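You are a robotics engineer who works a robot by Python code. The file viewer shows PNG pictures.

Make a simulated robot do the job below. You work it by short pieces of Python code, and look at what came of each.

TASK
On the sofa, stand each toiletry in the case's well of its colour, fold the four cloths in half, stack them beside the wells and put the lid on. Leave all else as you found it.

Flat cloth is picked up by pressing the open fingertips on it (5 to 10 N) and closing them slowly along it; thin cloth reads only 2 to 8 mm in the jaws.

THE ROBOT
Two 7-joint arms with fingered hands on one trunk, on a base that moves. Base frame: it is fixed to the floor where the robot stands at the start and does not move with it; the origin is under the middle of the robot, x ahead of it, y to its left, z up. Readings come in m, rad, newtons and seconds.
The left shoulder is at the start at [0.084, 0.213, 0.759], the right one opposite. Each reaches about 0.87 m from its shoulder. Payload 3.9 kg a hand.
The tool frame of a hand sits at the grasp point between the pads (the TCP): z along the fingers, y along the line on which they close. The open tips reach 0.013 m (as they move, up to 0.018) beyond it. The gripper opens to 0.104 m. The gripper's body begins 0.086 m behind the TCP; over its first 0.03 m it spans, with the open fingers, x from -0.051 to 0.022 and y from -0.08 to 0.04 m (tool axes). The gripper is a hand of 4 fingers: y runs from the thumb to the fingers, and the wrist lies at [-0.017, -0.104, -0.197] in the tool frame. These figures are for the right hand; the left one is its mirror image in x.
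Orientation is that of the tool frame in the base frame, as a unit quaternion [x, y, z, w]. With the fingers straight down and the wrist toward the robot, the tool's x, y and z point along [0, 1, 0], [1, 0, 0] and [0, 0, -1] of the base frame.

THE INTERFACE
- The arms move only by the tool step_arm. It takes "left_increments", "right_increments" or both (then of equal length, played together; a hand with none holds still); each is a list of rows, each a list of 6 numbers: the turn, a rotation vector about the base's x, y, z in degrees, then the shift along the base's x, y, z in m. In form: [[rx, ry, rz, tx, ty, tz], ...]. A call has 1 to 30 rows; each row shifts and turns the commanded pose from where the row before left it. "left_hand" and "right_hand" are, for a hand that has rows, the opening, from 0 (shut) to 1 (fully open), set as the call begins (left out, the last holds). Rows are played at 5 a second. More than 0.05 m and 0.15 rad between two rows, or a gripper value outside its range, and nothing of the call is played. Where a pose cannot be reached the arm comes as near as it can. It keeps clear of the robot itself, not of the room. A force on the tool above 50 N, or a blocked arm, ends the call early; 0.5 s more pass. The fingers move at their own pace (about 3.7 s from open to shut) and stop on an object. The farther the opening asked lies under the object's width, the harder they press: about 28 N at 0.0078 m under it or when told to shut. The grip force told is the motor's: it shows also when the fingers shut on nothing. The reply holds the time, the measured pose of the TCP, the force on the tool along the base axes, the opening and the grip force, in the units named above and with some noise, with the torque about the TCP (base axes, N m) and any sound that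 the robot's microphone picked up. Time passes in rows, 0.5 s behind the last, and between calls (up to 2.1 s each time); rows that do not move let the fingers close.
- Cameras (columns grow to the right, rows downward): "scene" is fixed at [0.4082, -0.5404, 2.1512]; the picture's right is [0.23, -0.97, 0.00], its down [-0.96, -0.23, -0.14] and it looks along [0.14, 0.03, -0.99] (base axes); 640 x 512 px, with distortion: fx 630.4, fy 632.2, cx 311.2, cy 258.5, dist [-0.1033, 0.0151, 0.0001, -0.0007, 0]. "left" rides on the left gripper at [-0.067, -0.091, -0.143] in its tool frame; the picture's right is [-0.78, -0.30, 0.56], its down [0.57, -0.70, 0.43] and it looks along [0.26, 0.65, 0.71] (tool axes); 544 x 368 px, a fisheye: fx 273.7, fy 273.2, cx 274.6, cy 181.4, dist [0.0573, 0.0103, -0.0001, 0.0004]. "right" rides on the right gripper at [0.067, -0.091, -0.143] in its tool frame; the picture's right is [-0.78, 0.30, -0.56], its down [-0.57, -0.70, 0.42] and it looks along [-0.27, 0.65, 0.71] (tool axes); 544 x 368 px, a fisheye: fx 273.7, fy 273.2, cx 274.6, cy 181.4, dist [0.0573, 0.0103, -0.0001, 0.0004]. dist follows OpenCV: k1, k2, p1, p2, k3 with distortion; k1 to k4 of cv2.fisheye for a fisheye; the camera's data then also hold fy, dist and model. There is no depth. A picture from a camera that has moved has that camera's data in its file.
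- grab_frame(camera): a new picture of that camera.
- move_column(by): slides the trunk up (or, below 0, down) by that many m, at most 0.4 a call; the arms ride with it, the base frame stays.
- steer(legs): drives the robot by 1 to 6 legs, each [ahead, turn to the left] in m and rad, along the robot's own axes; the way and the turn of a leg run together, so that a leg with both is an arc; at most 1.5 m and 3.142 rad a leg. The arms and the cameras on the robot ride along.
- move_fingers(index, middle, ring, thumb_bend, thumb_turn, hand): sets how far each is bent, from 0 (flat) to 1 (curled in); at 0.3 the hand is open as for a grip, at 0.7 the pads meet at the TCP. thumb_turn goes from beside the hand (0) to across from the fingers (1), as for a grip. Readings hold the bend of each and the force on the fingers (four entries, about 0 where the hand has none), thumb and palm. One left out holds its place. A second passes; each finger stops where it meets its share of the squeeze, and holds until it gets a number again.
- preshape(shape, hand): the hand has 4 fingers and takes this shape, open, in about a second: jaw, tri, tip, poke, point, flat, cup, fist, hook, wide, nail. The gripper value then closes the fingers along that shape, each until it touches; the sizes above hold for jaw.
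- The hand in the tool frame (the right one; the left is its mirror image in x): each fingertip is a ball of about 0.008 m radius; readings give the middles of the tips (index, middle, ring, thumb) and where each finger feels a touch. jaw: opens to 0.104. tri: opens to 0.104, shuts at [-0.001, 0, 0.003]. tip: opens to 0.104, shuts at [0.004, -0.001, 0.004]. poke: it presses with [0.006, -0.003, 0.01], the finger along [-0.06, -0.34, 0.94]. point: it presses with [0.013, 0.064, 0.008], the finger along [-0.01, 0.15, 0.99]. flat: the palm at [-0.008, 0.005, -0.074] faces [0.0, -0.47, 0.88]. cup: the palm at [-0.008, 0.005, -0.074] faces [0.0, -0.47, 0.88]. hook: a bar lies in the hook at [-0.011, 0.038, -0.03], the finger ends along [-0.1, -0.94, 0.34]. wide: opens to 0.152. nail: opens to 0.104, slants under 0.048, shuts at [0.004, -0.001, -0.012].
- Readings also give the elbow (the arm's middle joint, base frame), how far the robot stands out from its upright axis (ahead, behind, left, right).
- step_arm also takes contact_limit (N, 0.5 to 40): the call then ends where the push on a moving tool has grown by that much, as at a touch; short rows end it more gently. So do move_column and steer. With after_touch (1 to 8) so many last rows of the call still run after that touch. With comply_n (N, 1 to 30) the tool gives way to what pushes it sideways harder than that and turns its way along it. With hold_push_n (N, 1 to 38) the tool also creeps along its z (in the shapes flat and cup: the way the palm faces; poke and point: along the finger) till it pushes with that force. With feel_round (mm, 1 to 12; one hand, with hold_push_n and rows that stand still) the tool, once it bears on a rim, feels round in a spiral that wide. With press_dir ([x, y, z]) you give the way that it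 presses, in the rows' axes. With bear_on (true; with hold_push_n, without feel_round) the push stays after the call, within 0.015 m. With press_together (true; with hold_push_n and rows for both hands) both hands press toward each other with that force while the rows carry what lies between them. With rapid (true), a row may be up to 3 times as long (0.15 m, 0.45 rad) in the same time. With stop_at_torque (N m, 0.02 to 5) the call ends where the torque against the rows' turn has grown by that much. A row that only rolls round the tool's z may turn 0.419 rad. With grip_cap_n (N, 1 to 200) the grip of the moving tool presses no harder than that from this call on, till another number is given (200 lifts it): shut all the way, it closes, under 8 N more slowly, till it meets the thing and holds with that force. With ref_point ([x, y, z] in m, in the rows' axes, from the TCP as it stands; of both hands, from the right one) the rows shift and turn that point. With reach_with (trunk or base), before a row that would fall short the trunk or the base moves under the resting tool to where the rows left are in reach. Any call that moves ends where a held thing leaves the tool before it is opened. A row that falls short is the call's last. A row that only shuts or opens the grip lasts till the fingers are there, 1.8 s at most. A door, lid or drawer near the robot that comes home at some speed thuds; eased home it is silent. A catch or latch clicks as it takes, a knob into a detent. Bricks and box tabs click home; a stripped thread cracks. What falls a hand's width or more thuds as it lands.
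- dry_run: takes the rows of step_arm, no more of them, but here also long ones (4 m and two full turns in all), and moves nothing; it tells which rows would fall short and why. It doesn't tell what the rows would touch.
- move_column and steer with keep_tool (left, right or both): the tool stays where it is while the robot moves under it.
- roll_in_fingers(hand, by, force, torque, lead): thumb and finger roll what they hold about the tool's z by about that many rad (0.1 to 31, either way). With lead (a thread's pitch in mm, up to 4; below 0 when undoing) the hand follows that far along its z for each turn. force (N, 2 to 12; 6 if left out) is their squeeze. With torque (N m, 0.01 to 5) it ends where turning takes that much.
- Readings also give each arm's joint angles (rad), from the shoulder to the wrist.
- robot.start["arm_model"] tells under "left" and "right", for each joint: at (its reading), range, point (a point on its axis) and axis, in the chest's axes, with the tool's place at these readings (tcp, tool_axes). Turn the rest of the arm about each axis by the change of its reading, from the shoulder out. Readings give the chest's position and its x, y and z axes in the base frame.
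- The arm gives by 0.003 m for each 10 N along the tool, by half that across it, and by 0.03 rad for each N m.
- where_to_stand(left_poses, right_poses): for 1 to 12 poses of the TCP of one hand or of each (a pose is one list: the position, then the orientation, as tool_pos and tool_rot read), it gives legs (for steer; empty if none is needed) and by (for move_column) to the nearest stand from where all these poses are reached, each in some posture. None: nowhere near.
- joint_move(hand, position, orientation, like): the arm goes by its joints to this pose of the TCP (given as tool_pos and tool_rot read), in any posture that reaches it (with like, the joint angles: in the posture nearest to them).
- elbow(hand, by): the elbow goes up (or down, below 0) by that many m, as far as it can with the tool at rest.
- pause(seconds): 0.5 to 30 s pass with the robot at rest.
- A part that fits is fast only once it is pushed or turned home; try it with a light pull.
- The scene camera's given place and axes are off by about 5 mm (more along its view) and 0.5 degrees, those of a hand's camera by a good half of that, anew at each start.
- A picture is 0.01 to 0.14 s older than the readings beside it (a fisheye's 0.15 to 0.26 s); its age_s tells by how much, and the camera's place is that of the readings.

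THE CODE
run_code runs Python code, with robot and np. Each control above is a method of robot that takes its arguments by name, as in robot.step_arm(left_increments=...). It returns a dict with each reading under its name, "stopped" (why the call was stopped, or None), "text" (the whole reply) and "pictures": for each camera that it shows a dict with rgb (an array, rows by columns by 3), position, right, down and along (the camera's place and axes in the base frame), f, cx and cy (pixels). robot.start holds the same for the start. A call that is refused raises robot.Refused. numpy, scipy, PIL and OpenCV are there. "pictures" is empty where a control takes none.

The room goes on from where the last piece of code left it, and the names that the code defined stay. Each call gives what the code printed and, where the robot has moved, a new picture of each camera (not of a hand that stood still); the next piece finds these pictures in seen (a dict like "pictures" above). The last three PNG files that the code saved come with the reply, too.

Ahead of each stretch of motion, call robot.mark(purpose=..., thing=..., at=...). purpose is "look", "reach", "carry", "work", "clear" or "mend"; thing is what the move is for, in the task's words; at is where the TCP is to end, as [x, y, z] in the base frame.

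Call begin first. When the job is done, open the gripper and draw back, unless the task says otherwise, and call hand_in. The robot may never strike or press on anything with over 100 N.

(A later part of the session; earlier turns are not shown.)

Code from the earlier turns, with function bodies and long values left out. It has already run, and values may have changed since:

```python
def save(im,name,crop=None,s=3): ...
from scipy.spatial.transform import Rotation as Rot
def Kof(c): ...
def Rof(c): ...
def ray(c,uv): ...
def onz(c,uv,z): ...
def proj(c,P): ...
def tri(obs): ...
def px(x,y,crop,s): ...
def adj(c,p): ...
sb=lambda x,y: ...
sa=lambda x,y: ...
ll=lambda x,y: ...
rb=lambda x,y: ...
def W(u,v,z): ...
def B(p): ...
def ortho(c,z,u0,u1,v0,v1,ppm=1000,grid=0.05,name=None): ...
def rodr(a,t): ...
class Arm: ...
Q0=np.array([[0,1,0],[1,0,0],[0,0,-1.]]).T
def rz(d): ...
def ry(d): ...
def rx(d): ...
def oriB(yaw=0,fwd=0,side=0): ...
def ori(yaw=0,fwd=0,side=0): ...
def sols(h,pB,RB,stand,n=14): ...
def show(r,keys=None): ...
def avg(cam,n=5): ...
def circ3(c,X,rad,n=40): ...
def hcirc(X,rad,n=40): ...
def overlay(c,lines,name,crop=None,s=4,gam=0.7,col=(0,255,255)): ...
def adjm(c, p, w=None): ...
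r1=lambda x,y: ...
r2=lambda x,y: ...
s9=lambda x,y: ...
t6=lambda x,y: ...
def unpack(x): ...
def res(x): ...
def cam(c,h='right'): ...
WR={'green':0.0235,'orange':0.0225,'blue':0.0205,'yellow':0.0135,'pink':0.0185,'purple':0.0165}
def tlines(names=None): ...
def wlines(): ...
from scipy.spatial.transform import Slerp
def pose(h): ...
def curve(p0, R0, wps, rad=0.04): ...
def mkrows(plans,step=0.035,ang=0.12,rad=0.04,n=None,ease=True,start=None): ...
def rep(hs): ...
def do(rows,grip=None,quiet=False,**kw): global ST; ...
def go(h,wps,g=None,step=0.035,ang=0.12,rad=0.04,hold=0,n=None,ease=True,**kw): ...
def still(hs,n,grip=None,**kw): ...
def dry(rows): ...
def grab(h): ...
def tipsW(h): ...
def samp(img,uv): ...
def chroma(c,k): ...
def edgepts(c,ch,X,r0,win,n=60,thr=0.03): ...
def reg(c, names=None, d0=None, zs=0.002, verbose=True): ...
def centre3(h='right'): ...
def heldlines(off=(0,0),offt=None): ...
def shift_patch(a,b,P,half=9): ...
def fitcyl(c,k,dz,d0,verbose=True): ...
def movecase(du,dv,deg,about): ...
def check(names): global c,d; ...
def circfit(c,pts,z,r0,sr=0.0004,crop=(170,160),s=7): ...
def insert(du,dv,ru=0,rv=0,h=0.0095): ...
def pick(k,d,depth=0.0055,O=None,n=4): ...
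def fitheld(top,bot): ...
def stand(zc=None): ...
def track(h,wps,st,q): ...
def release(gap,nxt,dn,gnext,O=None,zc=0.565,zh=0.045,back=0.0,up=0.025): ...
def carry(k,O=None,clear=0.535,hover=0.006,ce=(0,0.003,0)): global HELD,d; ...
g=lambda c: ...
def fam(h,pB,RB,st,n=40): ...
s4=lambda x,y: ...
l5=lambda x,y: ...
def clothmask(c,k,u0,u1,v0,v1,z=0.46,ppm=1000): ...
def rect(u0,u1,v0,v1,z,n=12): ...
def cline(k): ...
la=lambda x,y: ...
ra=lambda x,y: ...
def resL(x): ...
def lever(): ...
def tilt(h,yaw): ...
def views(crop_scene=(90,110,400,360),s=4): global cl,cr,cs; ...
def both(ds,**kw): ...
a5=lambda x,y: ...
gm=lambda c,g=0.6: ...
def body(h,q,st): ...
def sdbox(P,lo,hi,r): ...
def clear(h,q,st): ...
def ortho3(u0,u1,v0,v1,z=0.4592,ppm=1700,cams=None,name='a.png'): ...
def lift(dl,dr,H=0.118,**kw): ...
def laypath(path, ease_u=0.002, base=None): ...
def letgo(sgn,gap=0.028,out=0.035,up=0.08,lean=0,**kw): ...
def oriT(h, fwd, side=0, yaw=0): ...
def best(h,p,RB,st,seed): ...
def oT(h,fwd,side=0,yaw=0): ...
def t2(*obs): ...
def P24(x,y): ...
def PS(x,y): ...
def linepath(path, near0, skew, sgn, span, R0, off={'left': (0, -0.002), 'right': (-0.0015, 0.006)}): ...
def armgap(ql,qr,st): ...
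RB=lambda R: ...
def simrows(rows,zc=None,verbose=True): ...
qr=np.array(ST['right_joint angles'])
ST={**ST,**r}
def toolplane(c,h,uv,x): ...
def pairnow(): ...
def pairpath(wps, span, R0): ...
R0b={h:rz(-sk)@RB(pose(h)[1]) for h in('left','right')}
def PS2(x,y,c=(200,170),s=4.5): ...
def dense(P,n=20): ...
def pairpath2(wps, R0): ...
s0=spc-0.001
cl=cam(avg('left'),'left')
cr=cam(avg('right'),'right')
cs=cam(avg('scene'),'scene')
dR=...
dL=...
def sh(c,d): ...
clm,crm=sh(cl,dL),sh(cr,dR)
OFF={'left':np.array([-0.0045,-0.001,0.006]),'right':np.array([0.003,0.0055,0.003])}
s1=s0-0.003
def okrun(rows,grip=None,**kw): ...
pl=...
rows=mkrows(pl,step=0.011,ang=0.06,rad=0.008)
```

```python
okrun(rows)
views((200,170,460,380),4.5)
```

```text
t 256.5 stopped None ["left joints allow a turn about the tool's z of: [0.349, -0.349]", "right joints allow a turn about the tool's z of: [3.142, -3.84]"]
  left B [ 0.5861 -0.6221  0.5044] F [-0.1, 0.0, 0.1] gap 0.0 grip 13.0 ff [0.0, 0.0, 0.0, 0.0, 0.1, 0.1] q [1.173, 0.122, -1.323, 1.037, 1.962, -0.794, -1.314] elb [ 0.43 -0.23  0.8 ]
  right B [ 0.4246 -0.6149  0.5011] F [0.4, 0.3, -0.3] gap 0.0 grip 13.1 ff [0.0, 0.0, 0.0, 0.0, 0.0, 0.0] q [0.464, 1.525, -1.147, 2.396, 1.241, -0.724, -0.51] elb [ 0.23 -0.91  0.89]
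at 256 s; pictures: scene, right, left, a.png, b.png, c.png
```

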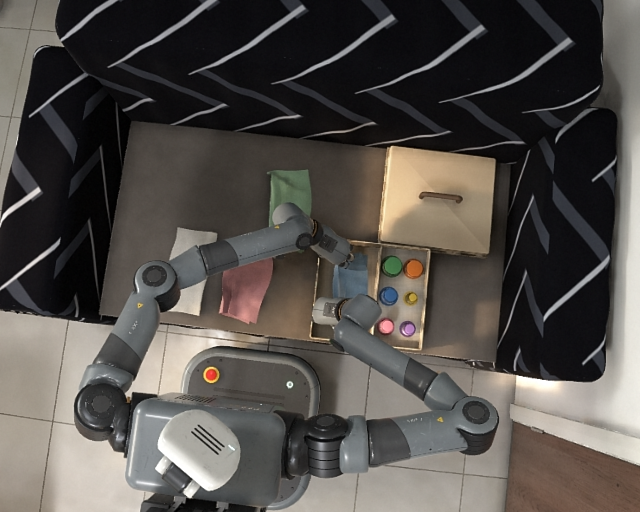

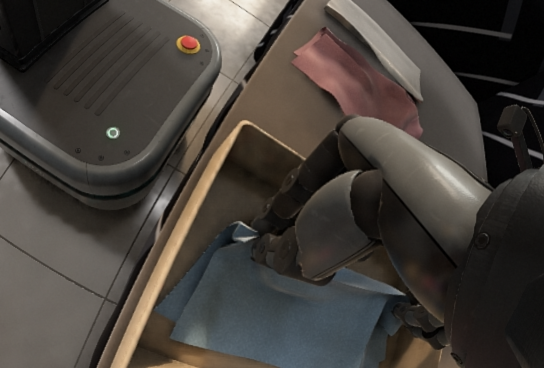

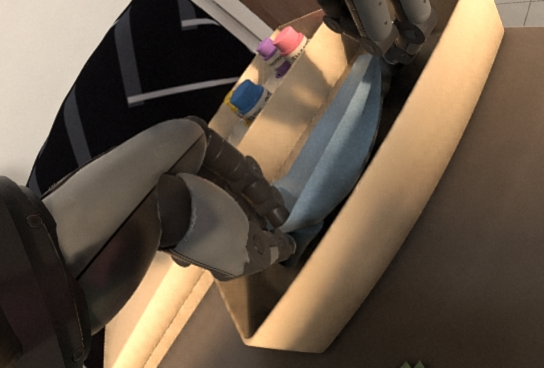

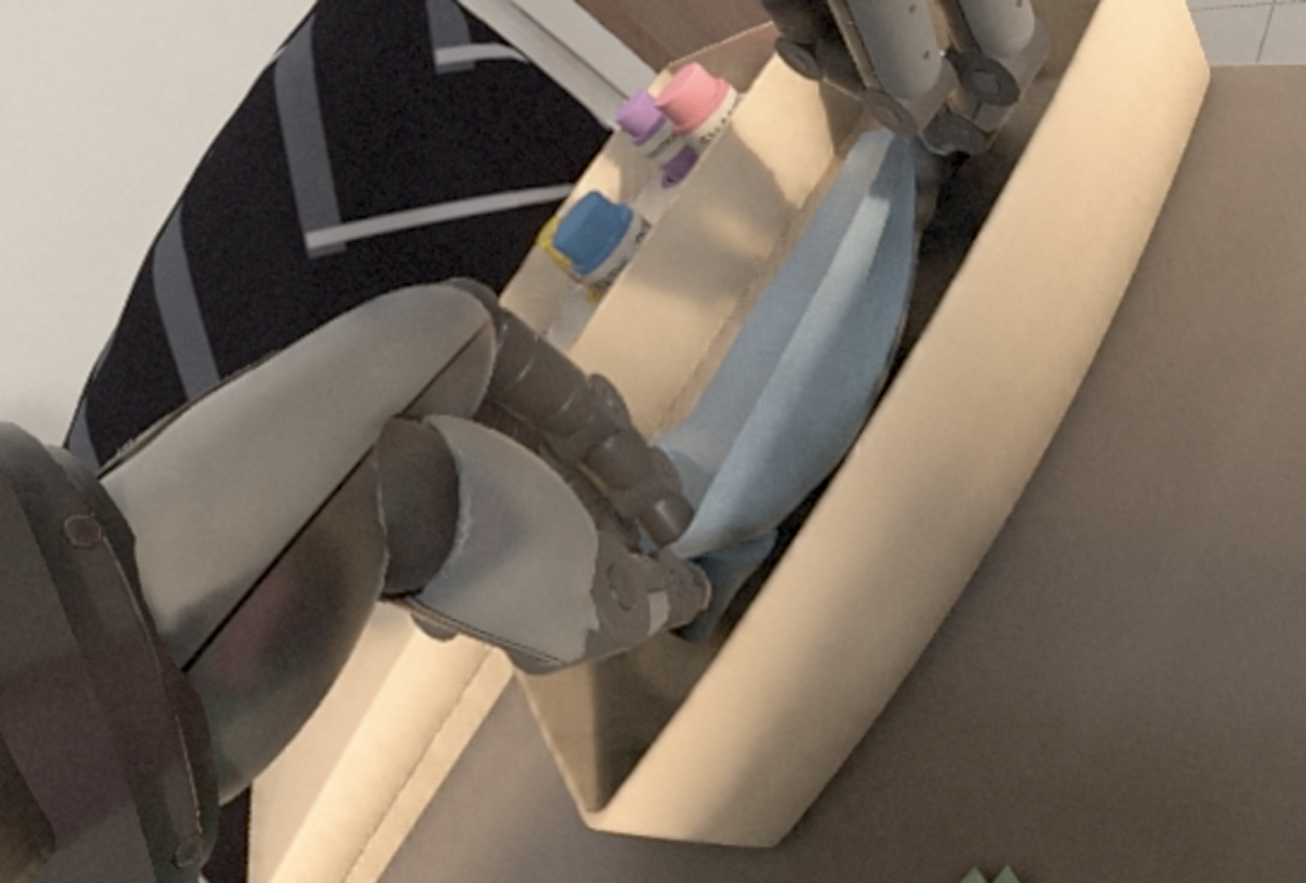

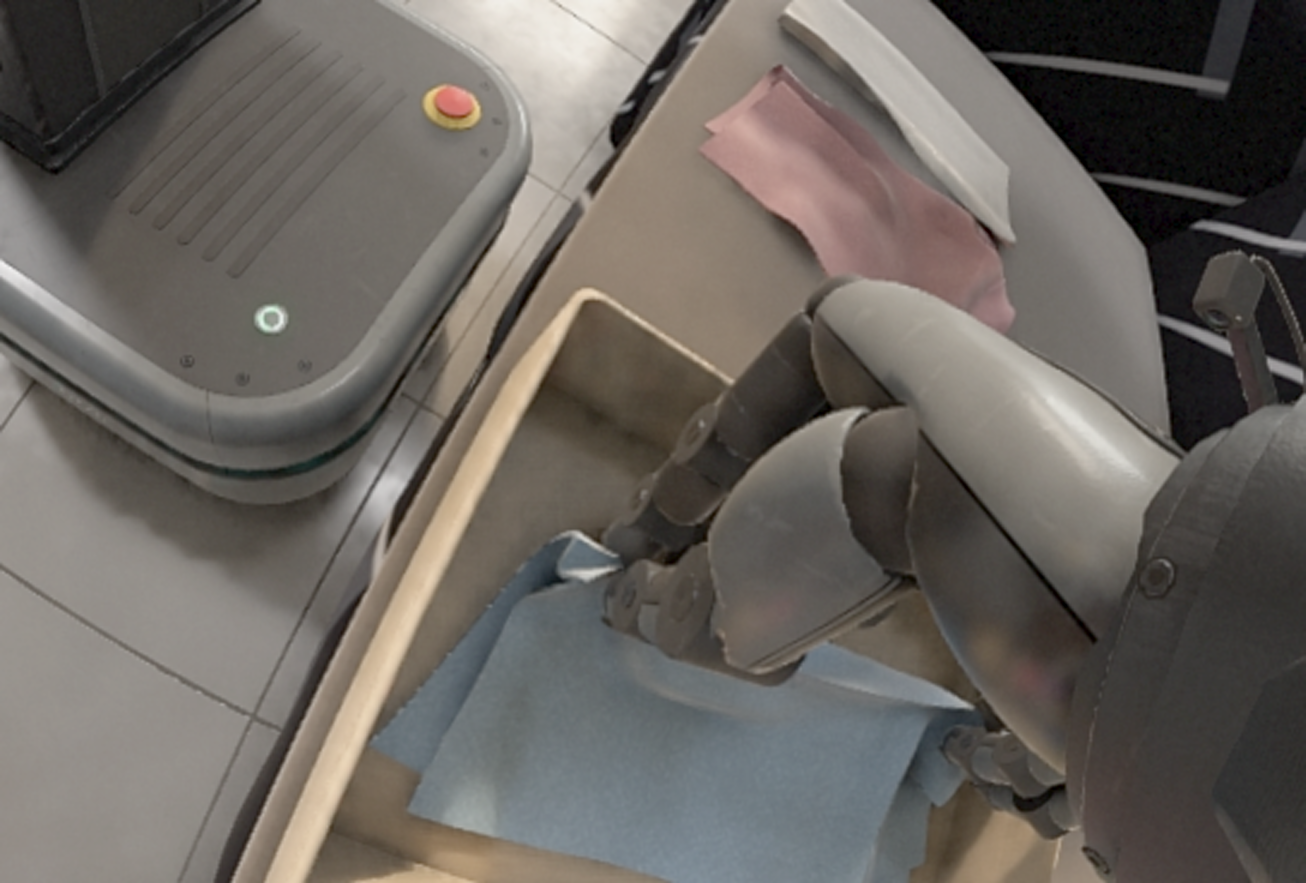

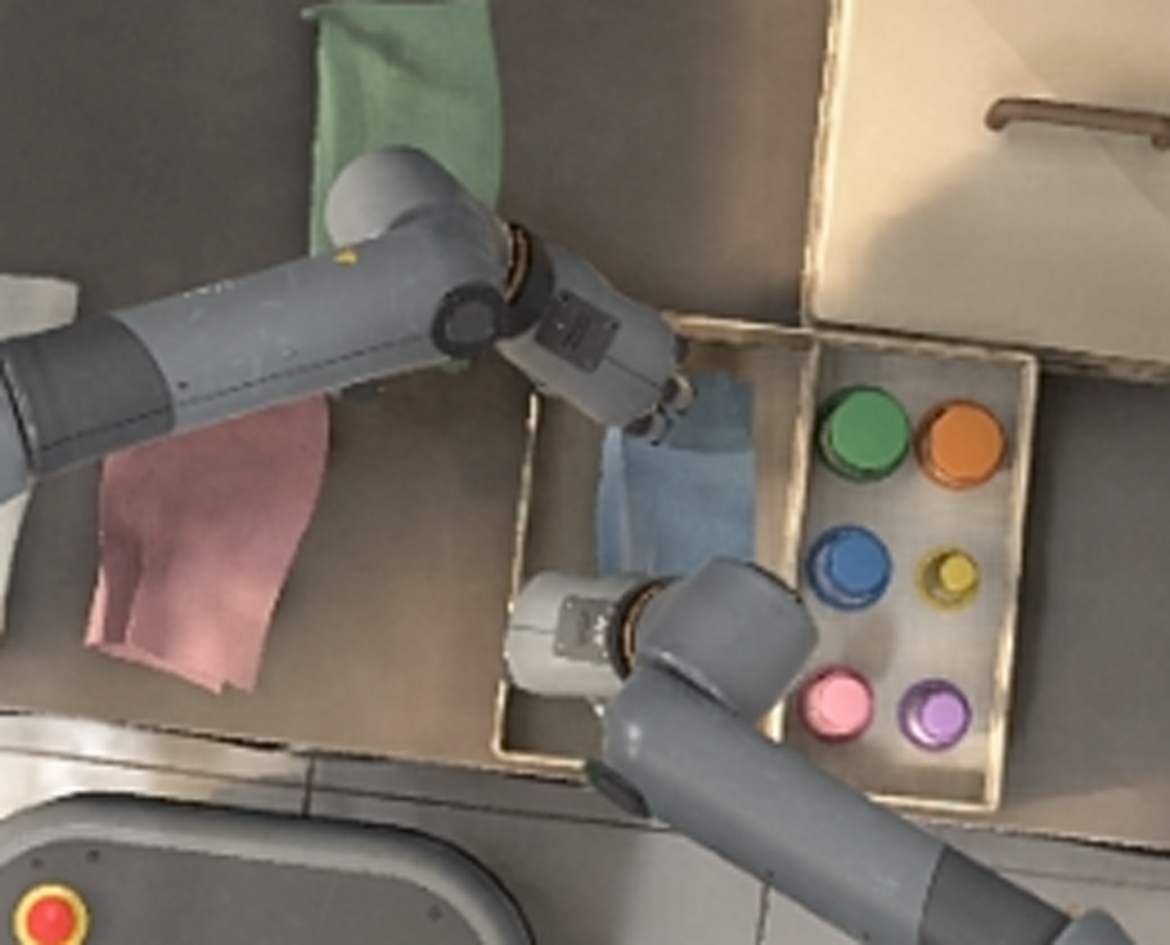

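```python
robot.mark(purpose="clear",thing="blue cloth",at=list(map(float,W(0.425,-0.57,0.56))))
both([(0,0,0),(0,0,0),(0,0.0005,0),(0,0.001,0.001),(0,0.001,0.001)],grip={'left':0.019/0.104,'right':0.019/0.104})
m,_,s2=pairnow()
pl=pairpath2([(m[0],m[1]+0.008,m[2]+0.007,s2,-11,-5,-35,0),(m[0]+0.001,m[1]+0.019,m[2]+0.017,s2,-9,-5,-33,0),(m[0]+0.01,m[1]+0.05,m[2]+0.055,s2+0.005,-3,-5,-25,0)],R0b)
rows=mkrows(pl,step=0.012,ang=0.06,rad=0.008);simrows(rows)
okrun(rows)
views((200,170,460,380),4.5)
```

```text
t 258.6 stopped None ["left joints allow a turn about the tool's z of: [0.349, -0.349]", "right joints allow a turn about the tool's z of: [3.142, -3.84]"]
  left B [ 0.5862 -0.6201  0.5055] F [0.0, -0.3, 0.4] gap 0.0189 grip 0.1 ff [0.0, 0.0, 0.0, 0.0, 0.0, 0.1] q [1.173, 0.131, -1.323, 1.049, 1.96, -0.794, -1.309] elb [ 0.43 -0.22  0.8 ]
  right B [ 0.4246 -0.6141  0.5025] F [0.7, -3.7, 0.3] gap 0.0175 grip 0.0 ff [0.0, 3.6, 0.1, 0.0, 0.1, 0.0] q [0.463, 1.527, -1.145, 2.4, 1.239, -0.724, -0.503] elb [ 0.23 -0.91  0.89]
max err 0.0003 left clr (0.182, 'upper') right clr (0.211, 'upper') gap ((0.089, ('hand', 'hand')), 0) q end [ 1.35  0.37 -1.47  1.39  1.87 -0.71 -0.82] [ 0.53  1.56 -1.06  2.48  1.46 -0.69 -0.54]
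t 260.7 stopped None ["left joints allow a turn about the tool's z of: [0.873, -0.175]", "right joints allow a turn about the tool's z of: [0.0, -1.571]"]
  left B [ 0.5994 -0.5695  0.5605] F [0.2, 0.0, 0.2] gap 0.0189 grip 0.0 ff [0.0, 0.1, 0.0, 0.0, 0.0, 0.0] q [1.374, 0.374, -1.492, 1.389, 1.888, -0.698, -0.82] elb [ 0.46 -0.17  0.87]
  right B [ 0.4321 -0.562   0.5578] F [0.2, 0.1, -0.7] gap 0.0173 grip 0.1 ff [0.0, 0.0, 0.0, 0.1, 0.0, 0.1] q [0.531, 1.557, -1.047, 2.489, 1.45, -0.689, -0.527] elb [ 0.24 -0.9   0.9 ]
at 261 s; pictures: scene, right, left, a.png, b.png, c.png
```

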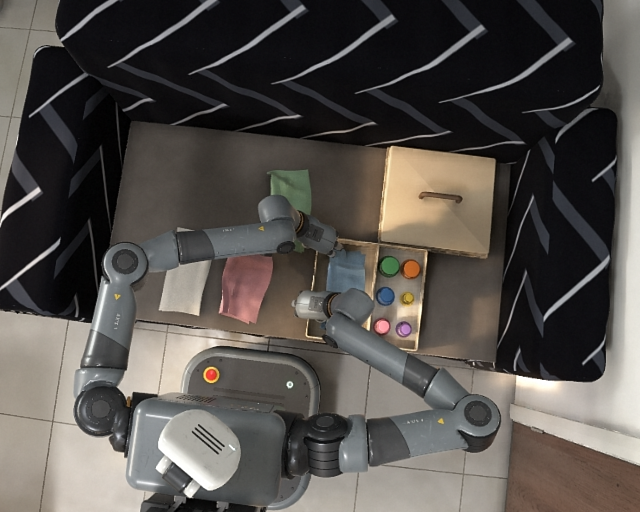

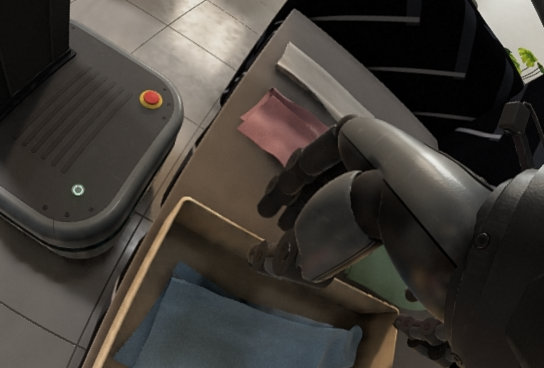

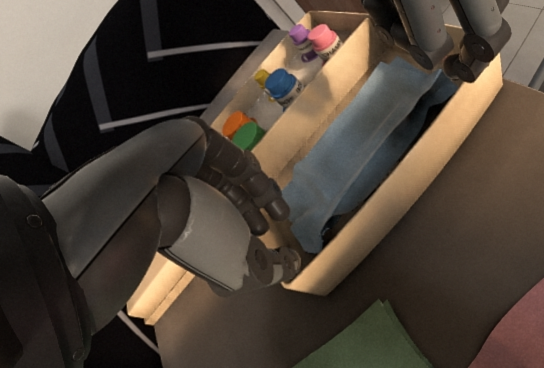

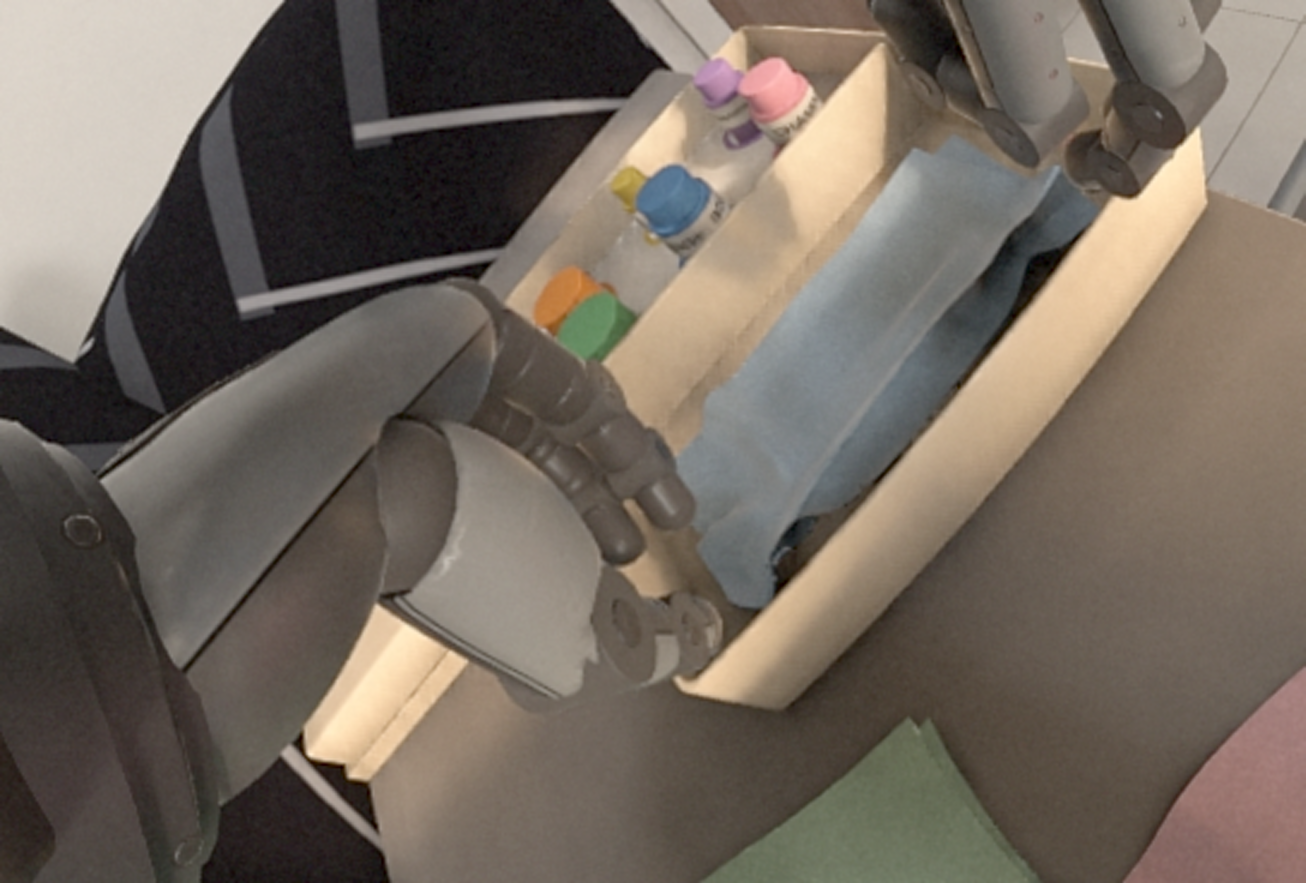

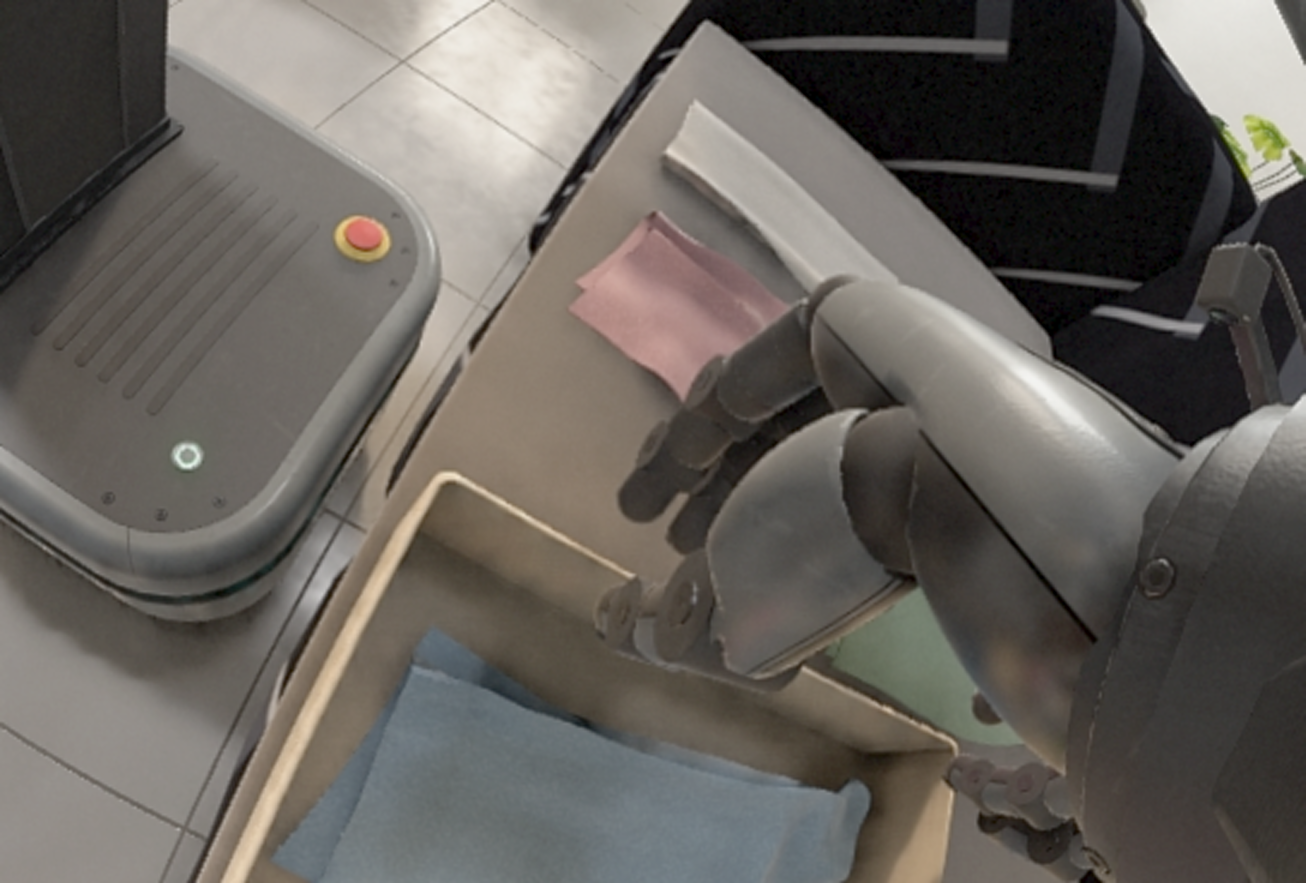

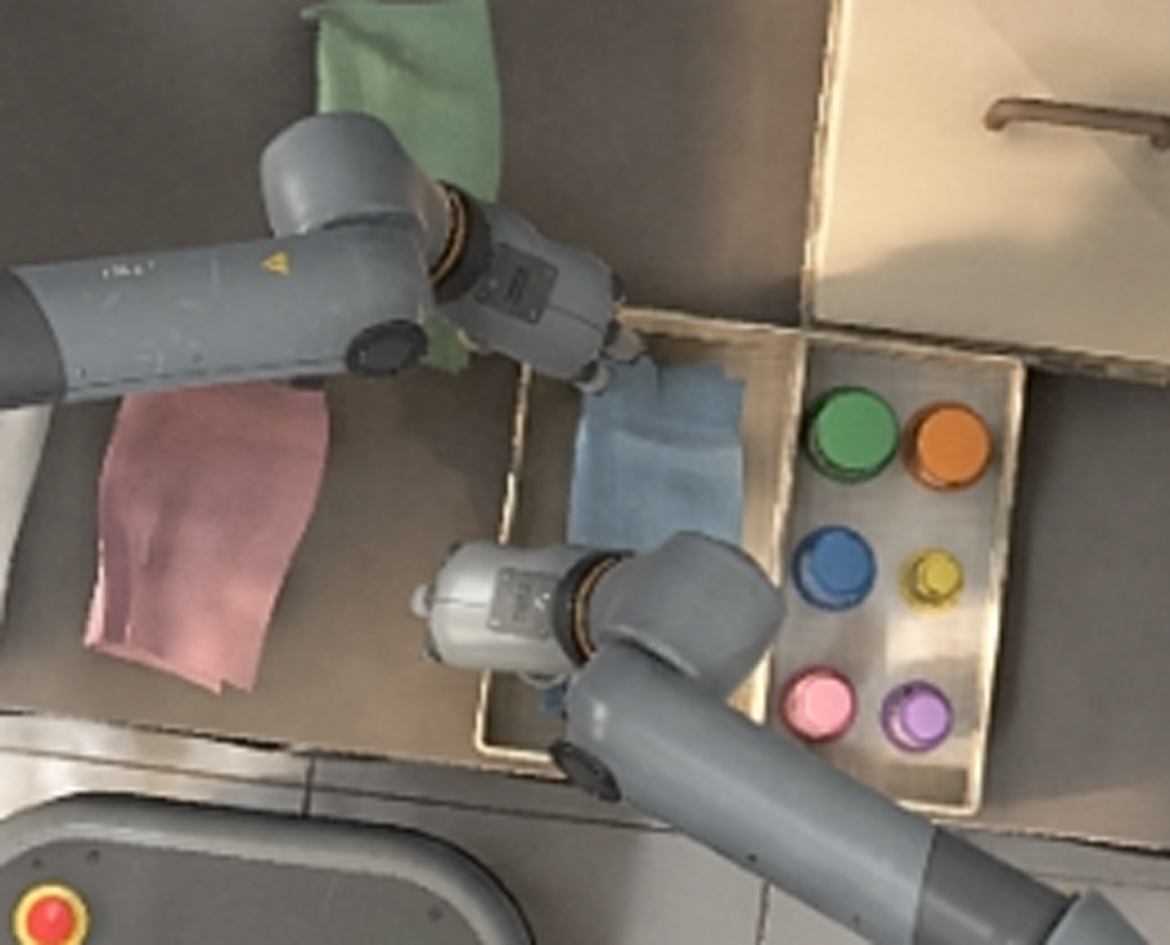

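```python
cs=cam(avg('scene'),'scene')
d_s=reg(cs,None,W(0,0.01,0),zs=0.0003)
for k in WR:
    d=reg(cs,[k],d_s,zs=0.0003,verbose=False);print(k,(B(d)*1000).round(1))
print({k:ST[k] for k in('left_bend','right_bend')});print(np.array(ST['right_fingertips']).round(4),np.array(ST['left_fingertips']).round(4))
OLu=rz(6.2)@rz(-90)@Q0;ORu=rz(6.2)@rz(90)@Q0
ql=np.array(ST['left_joint angles']);qr=np.array(ST['right_joint angles'])
for zc in(0.91,0.96,1.0):
    st=stand(zc)
    for v,z in[(-0.32,0.476),(-0.32,0.60),(-0.27,0.476),(-0.27,0.60)]:
        q,e,el=best('left',(0.59,v,z),RB(OLu),st,np.array([1.0,0.8,-0.9,1.5,1.5,-1.0,-0.5]));q2,e2,el2=best('right',(0.42,v,z),RB(ORu),st,qr)
        print(zc,v,z,el.round(2),clear('left',q,st),round(float(np.ravel(e2)[0]),4),q2.round(2),armgap(q,q2,st))
```

```text
offset B mm [ 0.6872 10.3564 -0.0007] dr -0.35 {'orange': (28, 0.06, 0.66), 'blue': (32, 0.04, 0.36), 'yellow': (19, -0.04, 0.53), 'pink': (11, -0.17, 0.37)}
green [ 1.2  6.4 -0. ]
orange [ 0.   7.8 -0. ]
blue [ 0.8  9.9 -0. ]
yellow [ 0.5 11.2 -0. ]
pink [ 1.1 11.1 -0. ]
Traceback (most recent call last):
  File "code108", line 4, in <module>
    d=reg(cs,[k],d_s,zs=0.0003,verbose=False);print(k,(B(d)*1000).round(1))
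  File "code13", line 28, in reg
    f=least_squares(rs,np.r_[d,0],loss='cauchy',x_scale=0.001);d=f.x[:3]
  File "code13", line 27, in rs
    return np.r_[np.concatenate(list(o.values()))/0.0004,(x[2]-z0)/zs*3,x[3]/0.0005*3] if flat else o
                 ~~~~~~~~~~~~~~^^^^^^^^^^^^^^^^^^
ValueError: need at least one array to concatenate
at 261 s; pictures: none, as the robot has not moved
```

```python
print({k:ST[k] for k in('left_bend','right_bend')});print(np.array(ST['right_fingertips']).round(4),np.array(ST['left_fingertips']).round(4))
OLu=rz(6.2)@rz(-90)@Q0;ORu=rz(6.2)@rz(90)@Q0
ql=np.array(ST['left_joint angles']);qr=np.array(ST['right_joint angles'])
def trk(h,p,R,st,n=8):
    p0,R0=pose(h);p0=B(p0);S=Slerp([0,1],Rot.from_matrix([RB(R0),R]));q=np.array(ST[h+'_joint angles'])
    return track(h,[(p0+(np.array(p)-p0)*t,S(t).as_matrix()) for t in np.linspace(0,1,n)[1:]],st,q)[-1]
for zc in(0.91,0.96,1.0):
    st=stand(zc)
    for v,z in[(-0.32,0.476),(-0.32,0.60),(-0.27,0.476),(-0.27,0.60)]:
        q,e,el=trk('left',(0.59,v,z),RB(OLu),st);q2,e2,el2=trk('right',(0.42,v,z),RB(ORu),st)
        print(zc,v,z,el.round(2),clear('left',q,st),round(float(np.ravel(e2)[0]),4),q2.round(2),armgap(q,q2,st))
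```

```text
{'left_bend': [0.63, 0.63, 0.95, 0.63, 1.0], 'right_bend': [0.63, 0.63, 0.95, 0.63, 1.0]}
[[ 0.0072  0.0169  0.0043]
 [-0.0108  0.0164  0.0045]
 [-0.0293 -0.0073 -0.0539]
 [-0.0002 -0.0187  0.0029]] [[-0.0086  0.017   0.0036]
 [ 0.0101  0.0169  0.004 ]
 [ 0.0301 -0.0072 -0.0543]
 [-0.0004 -0.0191  0.0027]]
0.91 -0.32 0.476 [ 0.4  -0.01  0.87] (0.074, 'fore') 0.0 [ 0.59  0.64 -1.33  2.07  0.76 -0.89 -0.1 ] (0.1, ('cam', 'hand'))
0.91 -0.32 0.6 [0.38 0.02 0.94] (0.13, 'fore') 0.0 [ 0.79  0.74 -1.22  2.32  0.94 -1.05  0.07] (0.1, ('cam', 'hand'))
0.91 -0.27 0.476 [0.38 0.02 0.87] (0.061, 'fore') 0.0001 [ 0.64  0.48 -1.36  1.95  0.73 -0.91 -0.04] (0.1, ('cam', 'hand'))
0.91 -0.27 0.6 [0.36 0.04 0.94] (0.122, 'fore') 0.0 [ 0.84  0.56 -1.25  2.2   0.9  -1.08  0.13] (0.1, ('cam', 'hand'))
0.96 -0.32 0.476 [ 0.4  -0.02  0.88] (0.095, 'fore') 0.0 [ 0.52  0.58 -1.35  1.93  0.73 -0.81 -0.18] (0.1, ('cam', 'hand'))
0.96 -0.32 0.6 [0.39 0.01 0.96] (0.152, 'fore') 0.0 [ 0.68  0.69 -1.26  2.23  0.85 -1.   -0.  ] (0.1, ('cam', 'hand'))
0.96 -0.27 0.476 [0.38 0.   0.89] (0.08, 'fore') 0.0001 [ 0.56  0.43 -1.37  1.81  0.7  -0.83 -0.13] (0.1, ('cam', 'hand'))
0.96 -0.27 0.6 [0.37 0.03 0.96] (0.142, 'fore') 0.0 [ 0.73  0.52 -1.29  2.12  0.81 -1.04  0.05] (0.1, ('cam', 'hand'))
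1.0 -0.32 0.476 [ 0.4  -0.04  0.9 ] (0.111, 'fore') 0.0 [ 0.48  0.53 -1.36  1.8   0.73 -0.74 -0.25] (0.1, ('cam', 'hand'))
1.0 -0.32 0.6 [ 0.4  -0.    0.98] (0.168, 'fore') 0.0 [ 0.61  0.66 -1.29  2.15  0.79 -0.95 -0.07] (0.1, ('cam', 'hand'))
1.0 -0.27 0.476 [ 0.38 -0.02  0.9 ] (0.095, 'fore') 0.0001 [ 0.52  0.38 -1.38  1.69  0.69 -0.76 -0.2 ] (0.1, ('cam', 'hand'))
1.0 -0.27 0.6 [0.37 0.02 0.98] (0.155, 'fore') 0.0 [ 0.66  0.49 -1.31  2.03  0.75 -0.99 -0.01] (0.1, ('cam', 'hand'))
at 261 s; pictures: none, as the robot has not moved
```

```python
pl={'left':[(W(0.60,-0.48,0.565),rz(-12)@OLu),(W(0.597,-0.325,0.535),OLu)],'right':[(W(0.432,-0.47,0.562),ORu),(W(0.425,-0.32,0.532),ORu)]}
rows=mkrows(pl,step=0.033,ang=0.1);print(len(rows['left']));simrows(rows)
robot.mark(purpose="reach",thing="pink cloth",at=list(map(float,W(0.425,-0.32,0.476))))
okrun(rows,{'left':0.33,'right':0.33})
cl=cam(avg('left'),'left');cr=cam(avg('right'),'right');cs=cam(avg('scene'),'scene')
overlay(cl,[],'a.png',None,2.4,0.6);overlay(cr,[],'b.png',None,2.4,0.6);overlay(cs,[],'c.png',(200,160,450,370),4.8,0.8)
```

```text
9
max err 0.0003 left clr (0.098, 'fore') right clr (0.183, 'upper') gap ((0.095, ('hand', 'hand')), 0) q end [ 1.24  1.02 -1.56  1.81  1.93 -0.64 -0.83] [ 0.69  0.69 -1.28  2.19  0.84 -0.96 -0.02]
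t 262.9 stopped None ["left joints allow a turn about the tool's z of: [2.618, -0.175]", "right joints allow a turn about the tool's z of: [2.094, -1.571]"]
  left B [ 0.5958 -0.3256  0.5357] F [0.2, -0.2, 0.3] gap 0.0324 grip 0.1 ff [0.1, 0.1, 0.1, 0.0, 0.1, 0.1] q [1.246, 1.019, -1.562, 1.812, 1.937, -0.641, -0.84] elb [0.39 0.   0.9 ]
  right B [ 0.425  -0.3193  0.5321] F [0.1, 0.1, -0.4] gap 0.0324 grip 0.1 ff [0.0, 0.1, 0.0, 0.0, 0.0, 0.0] q [0.684, 0.686, -1.281, 2.19, 0.846, -0.97, -0.026] elb [ 0.35 -0.76  0.74]
at 263 s; pictures: scene, right, left, a.png, b.png, c.png
```

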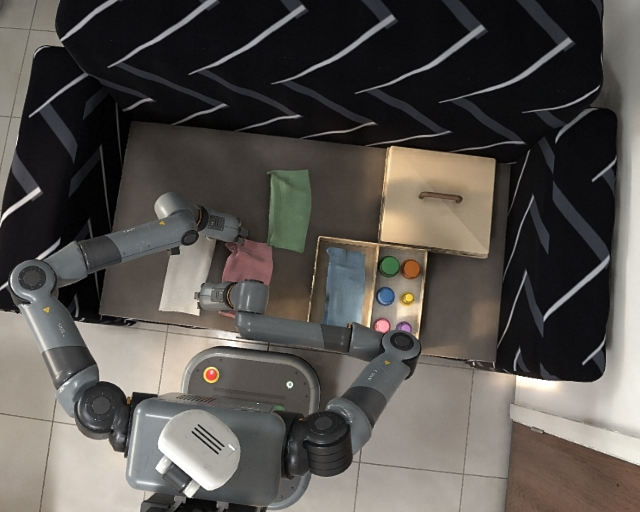

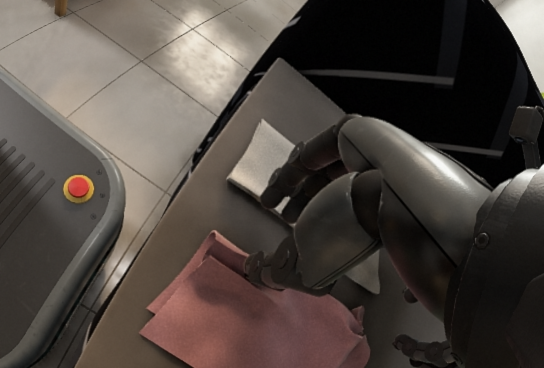

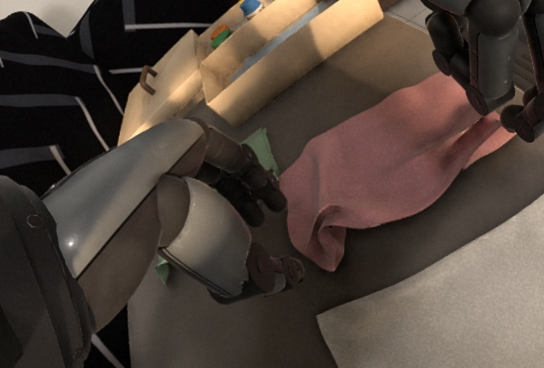

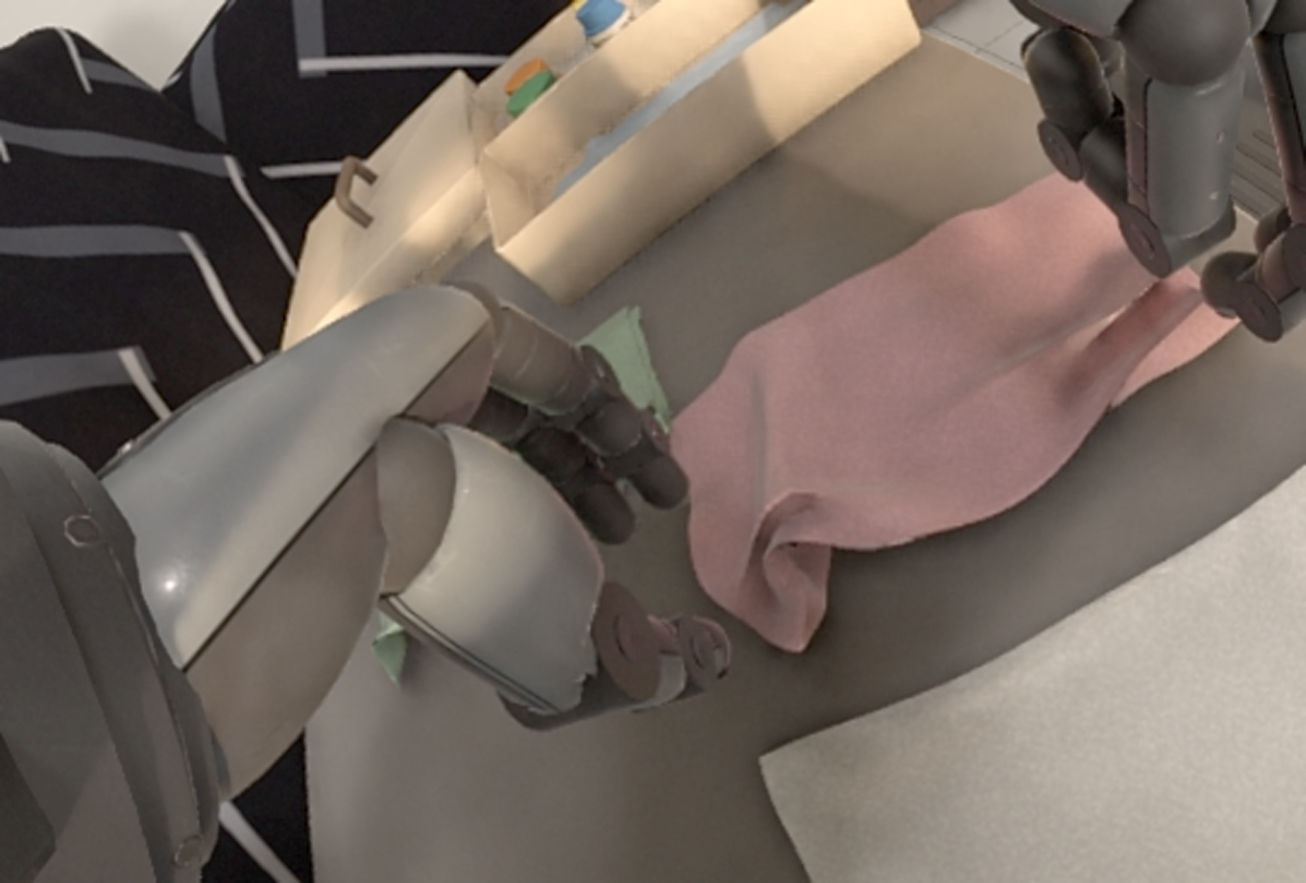

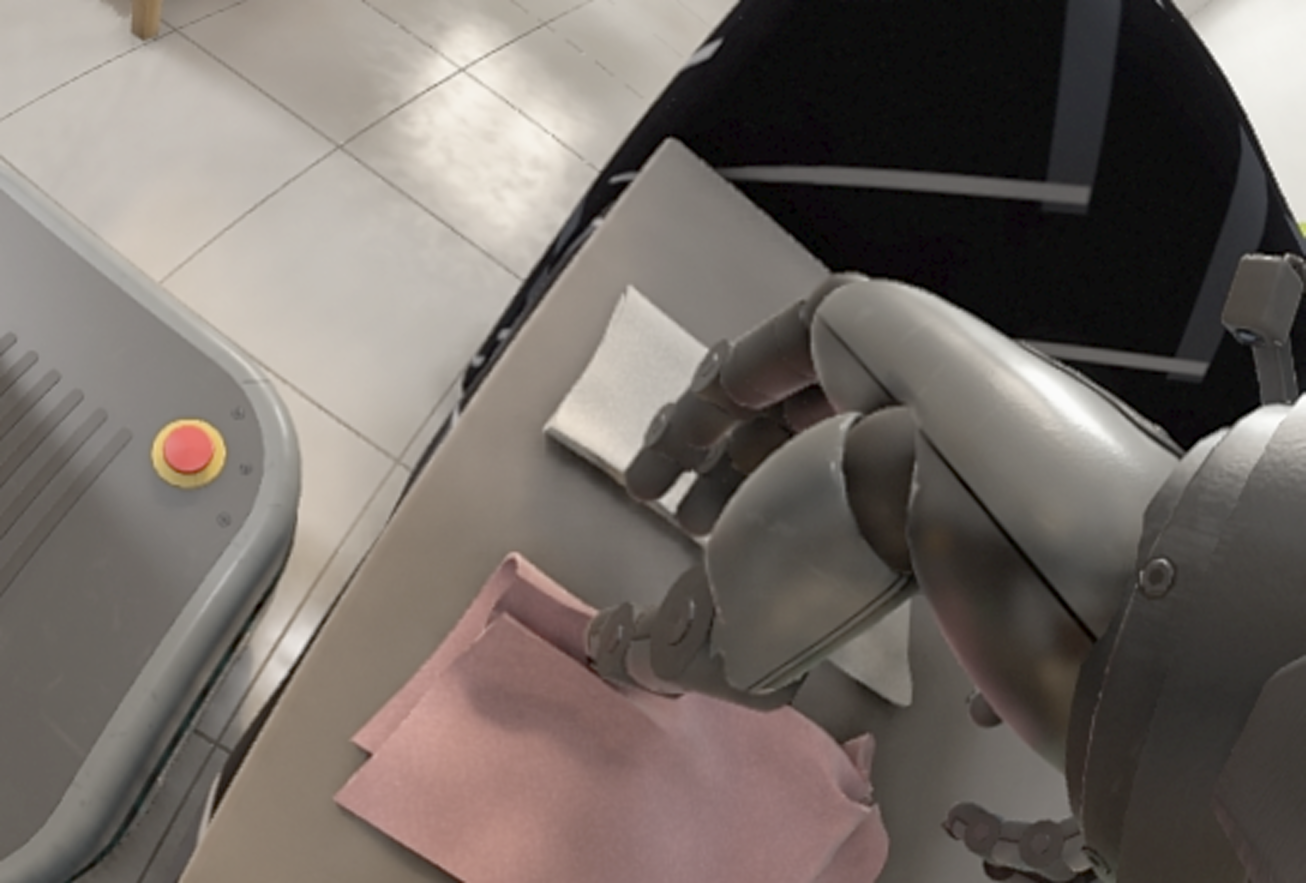

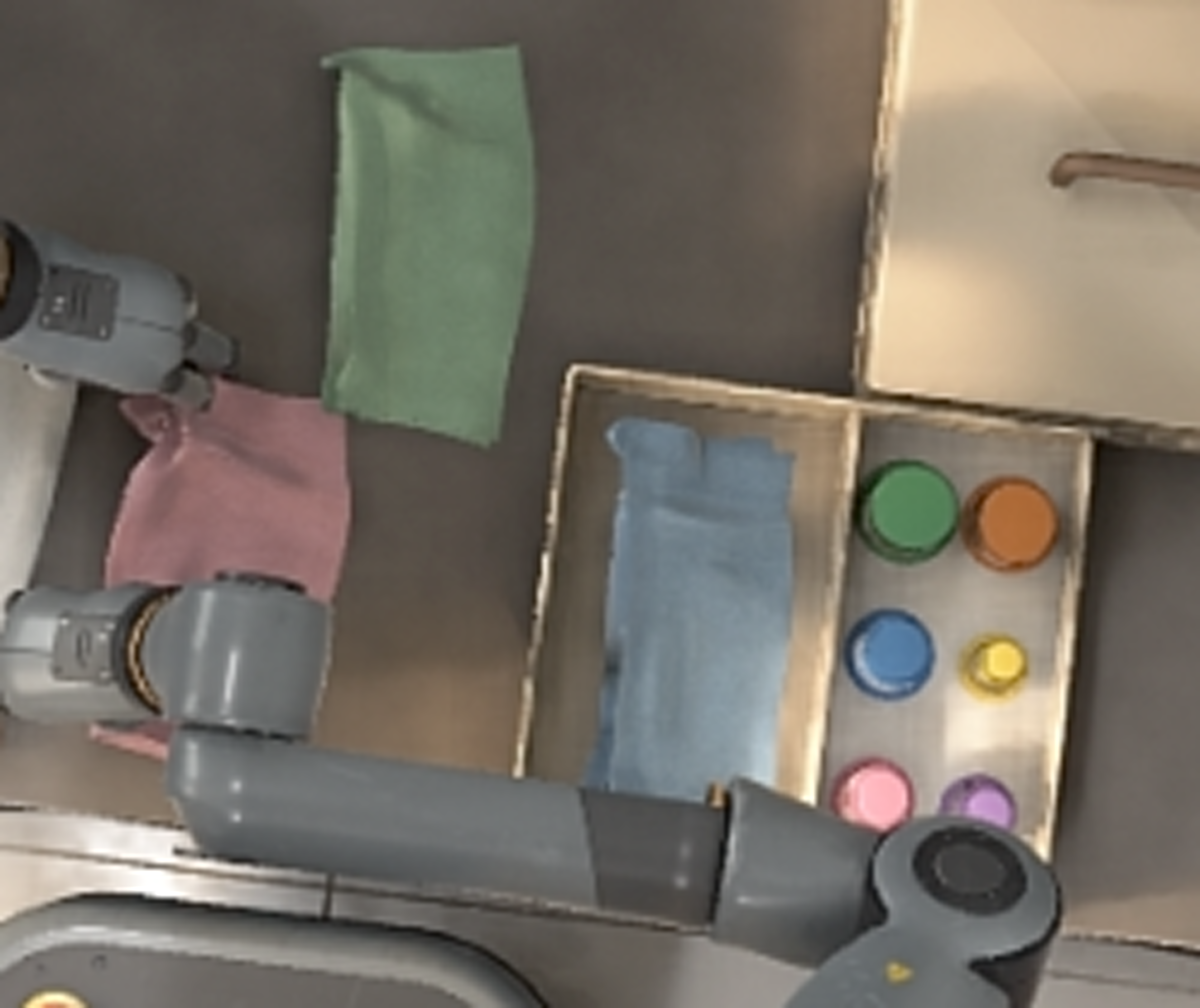

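```python
ortho3(0.36,0.65,-0.75,-0.54,z=0.468,ppm=3000,cams=(cs,),name='a.png')
ortho3(0.37,0.65,-0.47,-0.26,z=0.466,ppm=2700,cams=(cs,cl,cr),name='b.png')
overlay(cl,[],'c.png',(270,130,420,290),7,0.55)
print('tip',t2((cl,P24(797,650)),(cr,P24(870,736))))
print('tip',t2((cl,P24(797,650)),(cs,PS2(121,404,(200,160),4.8))))
print('crest',t2((cl,P24(795,493)),(cs,PS2(183,440,(200,160),4.8))))
```

```text
tip (array([ 0.5849, -0.3026,  0.4799]), [0.0031, 0.0031])
tip (array([ 0.5906, -0.3077,  0.4715]), [0.0008, 0.0008])
crest (array([ 0.5677, -0.3482,  0.4904]), [0.0053, 0.0053])
at 263 s; pictures: a.png, b.png, c.png
```

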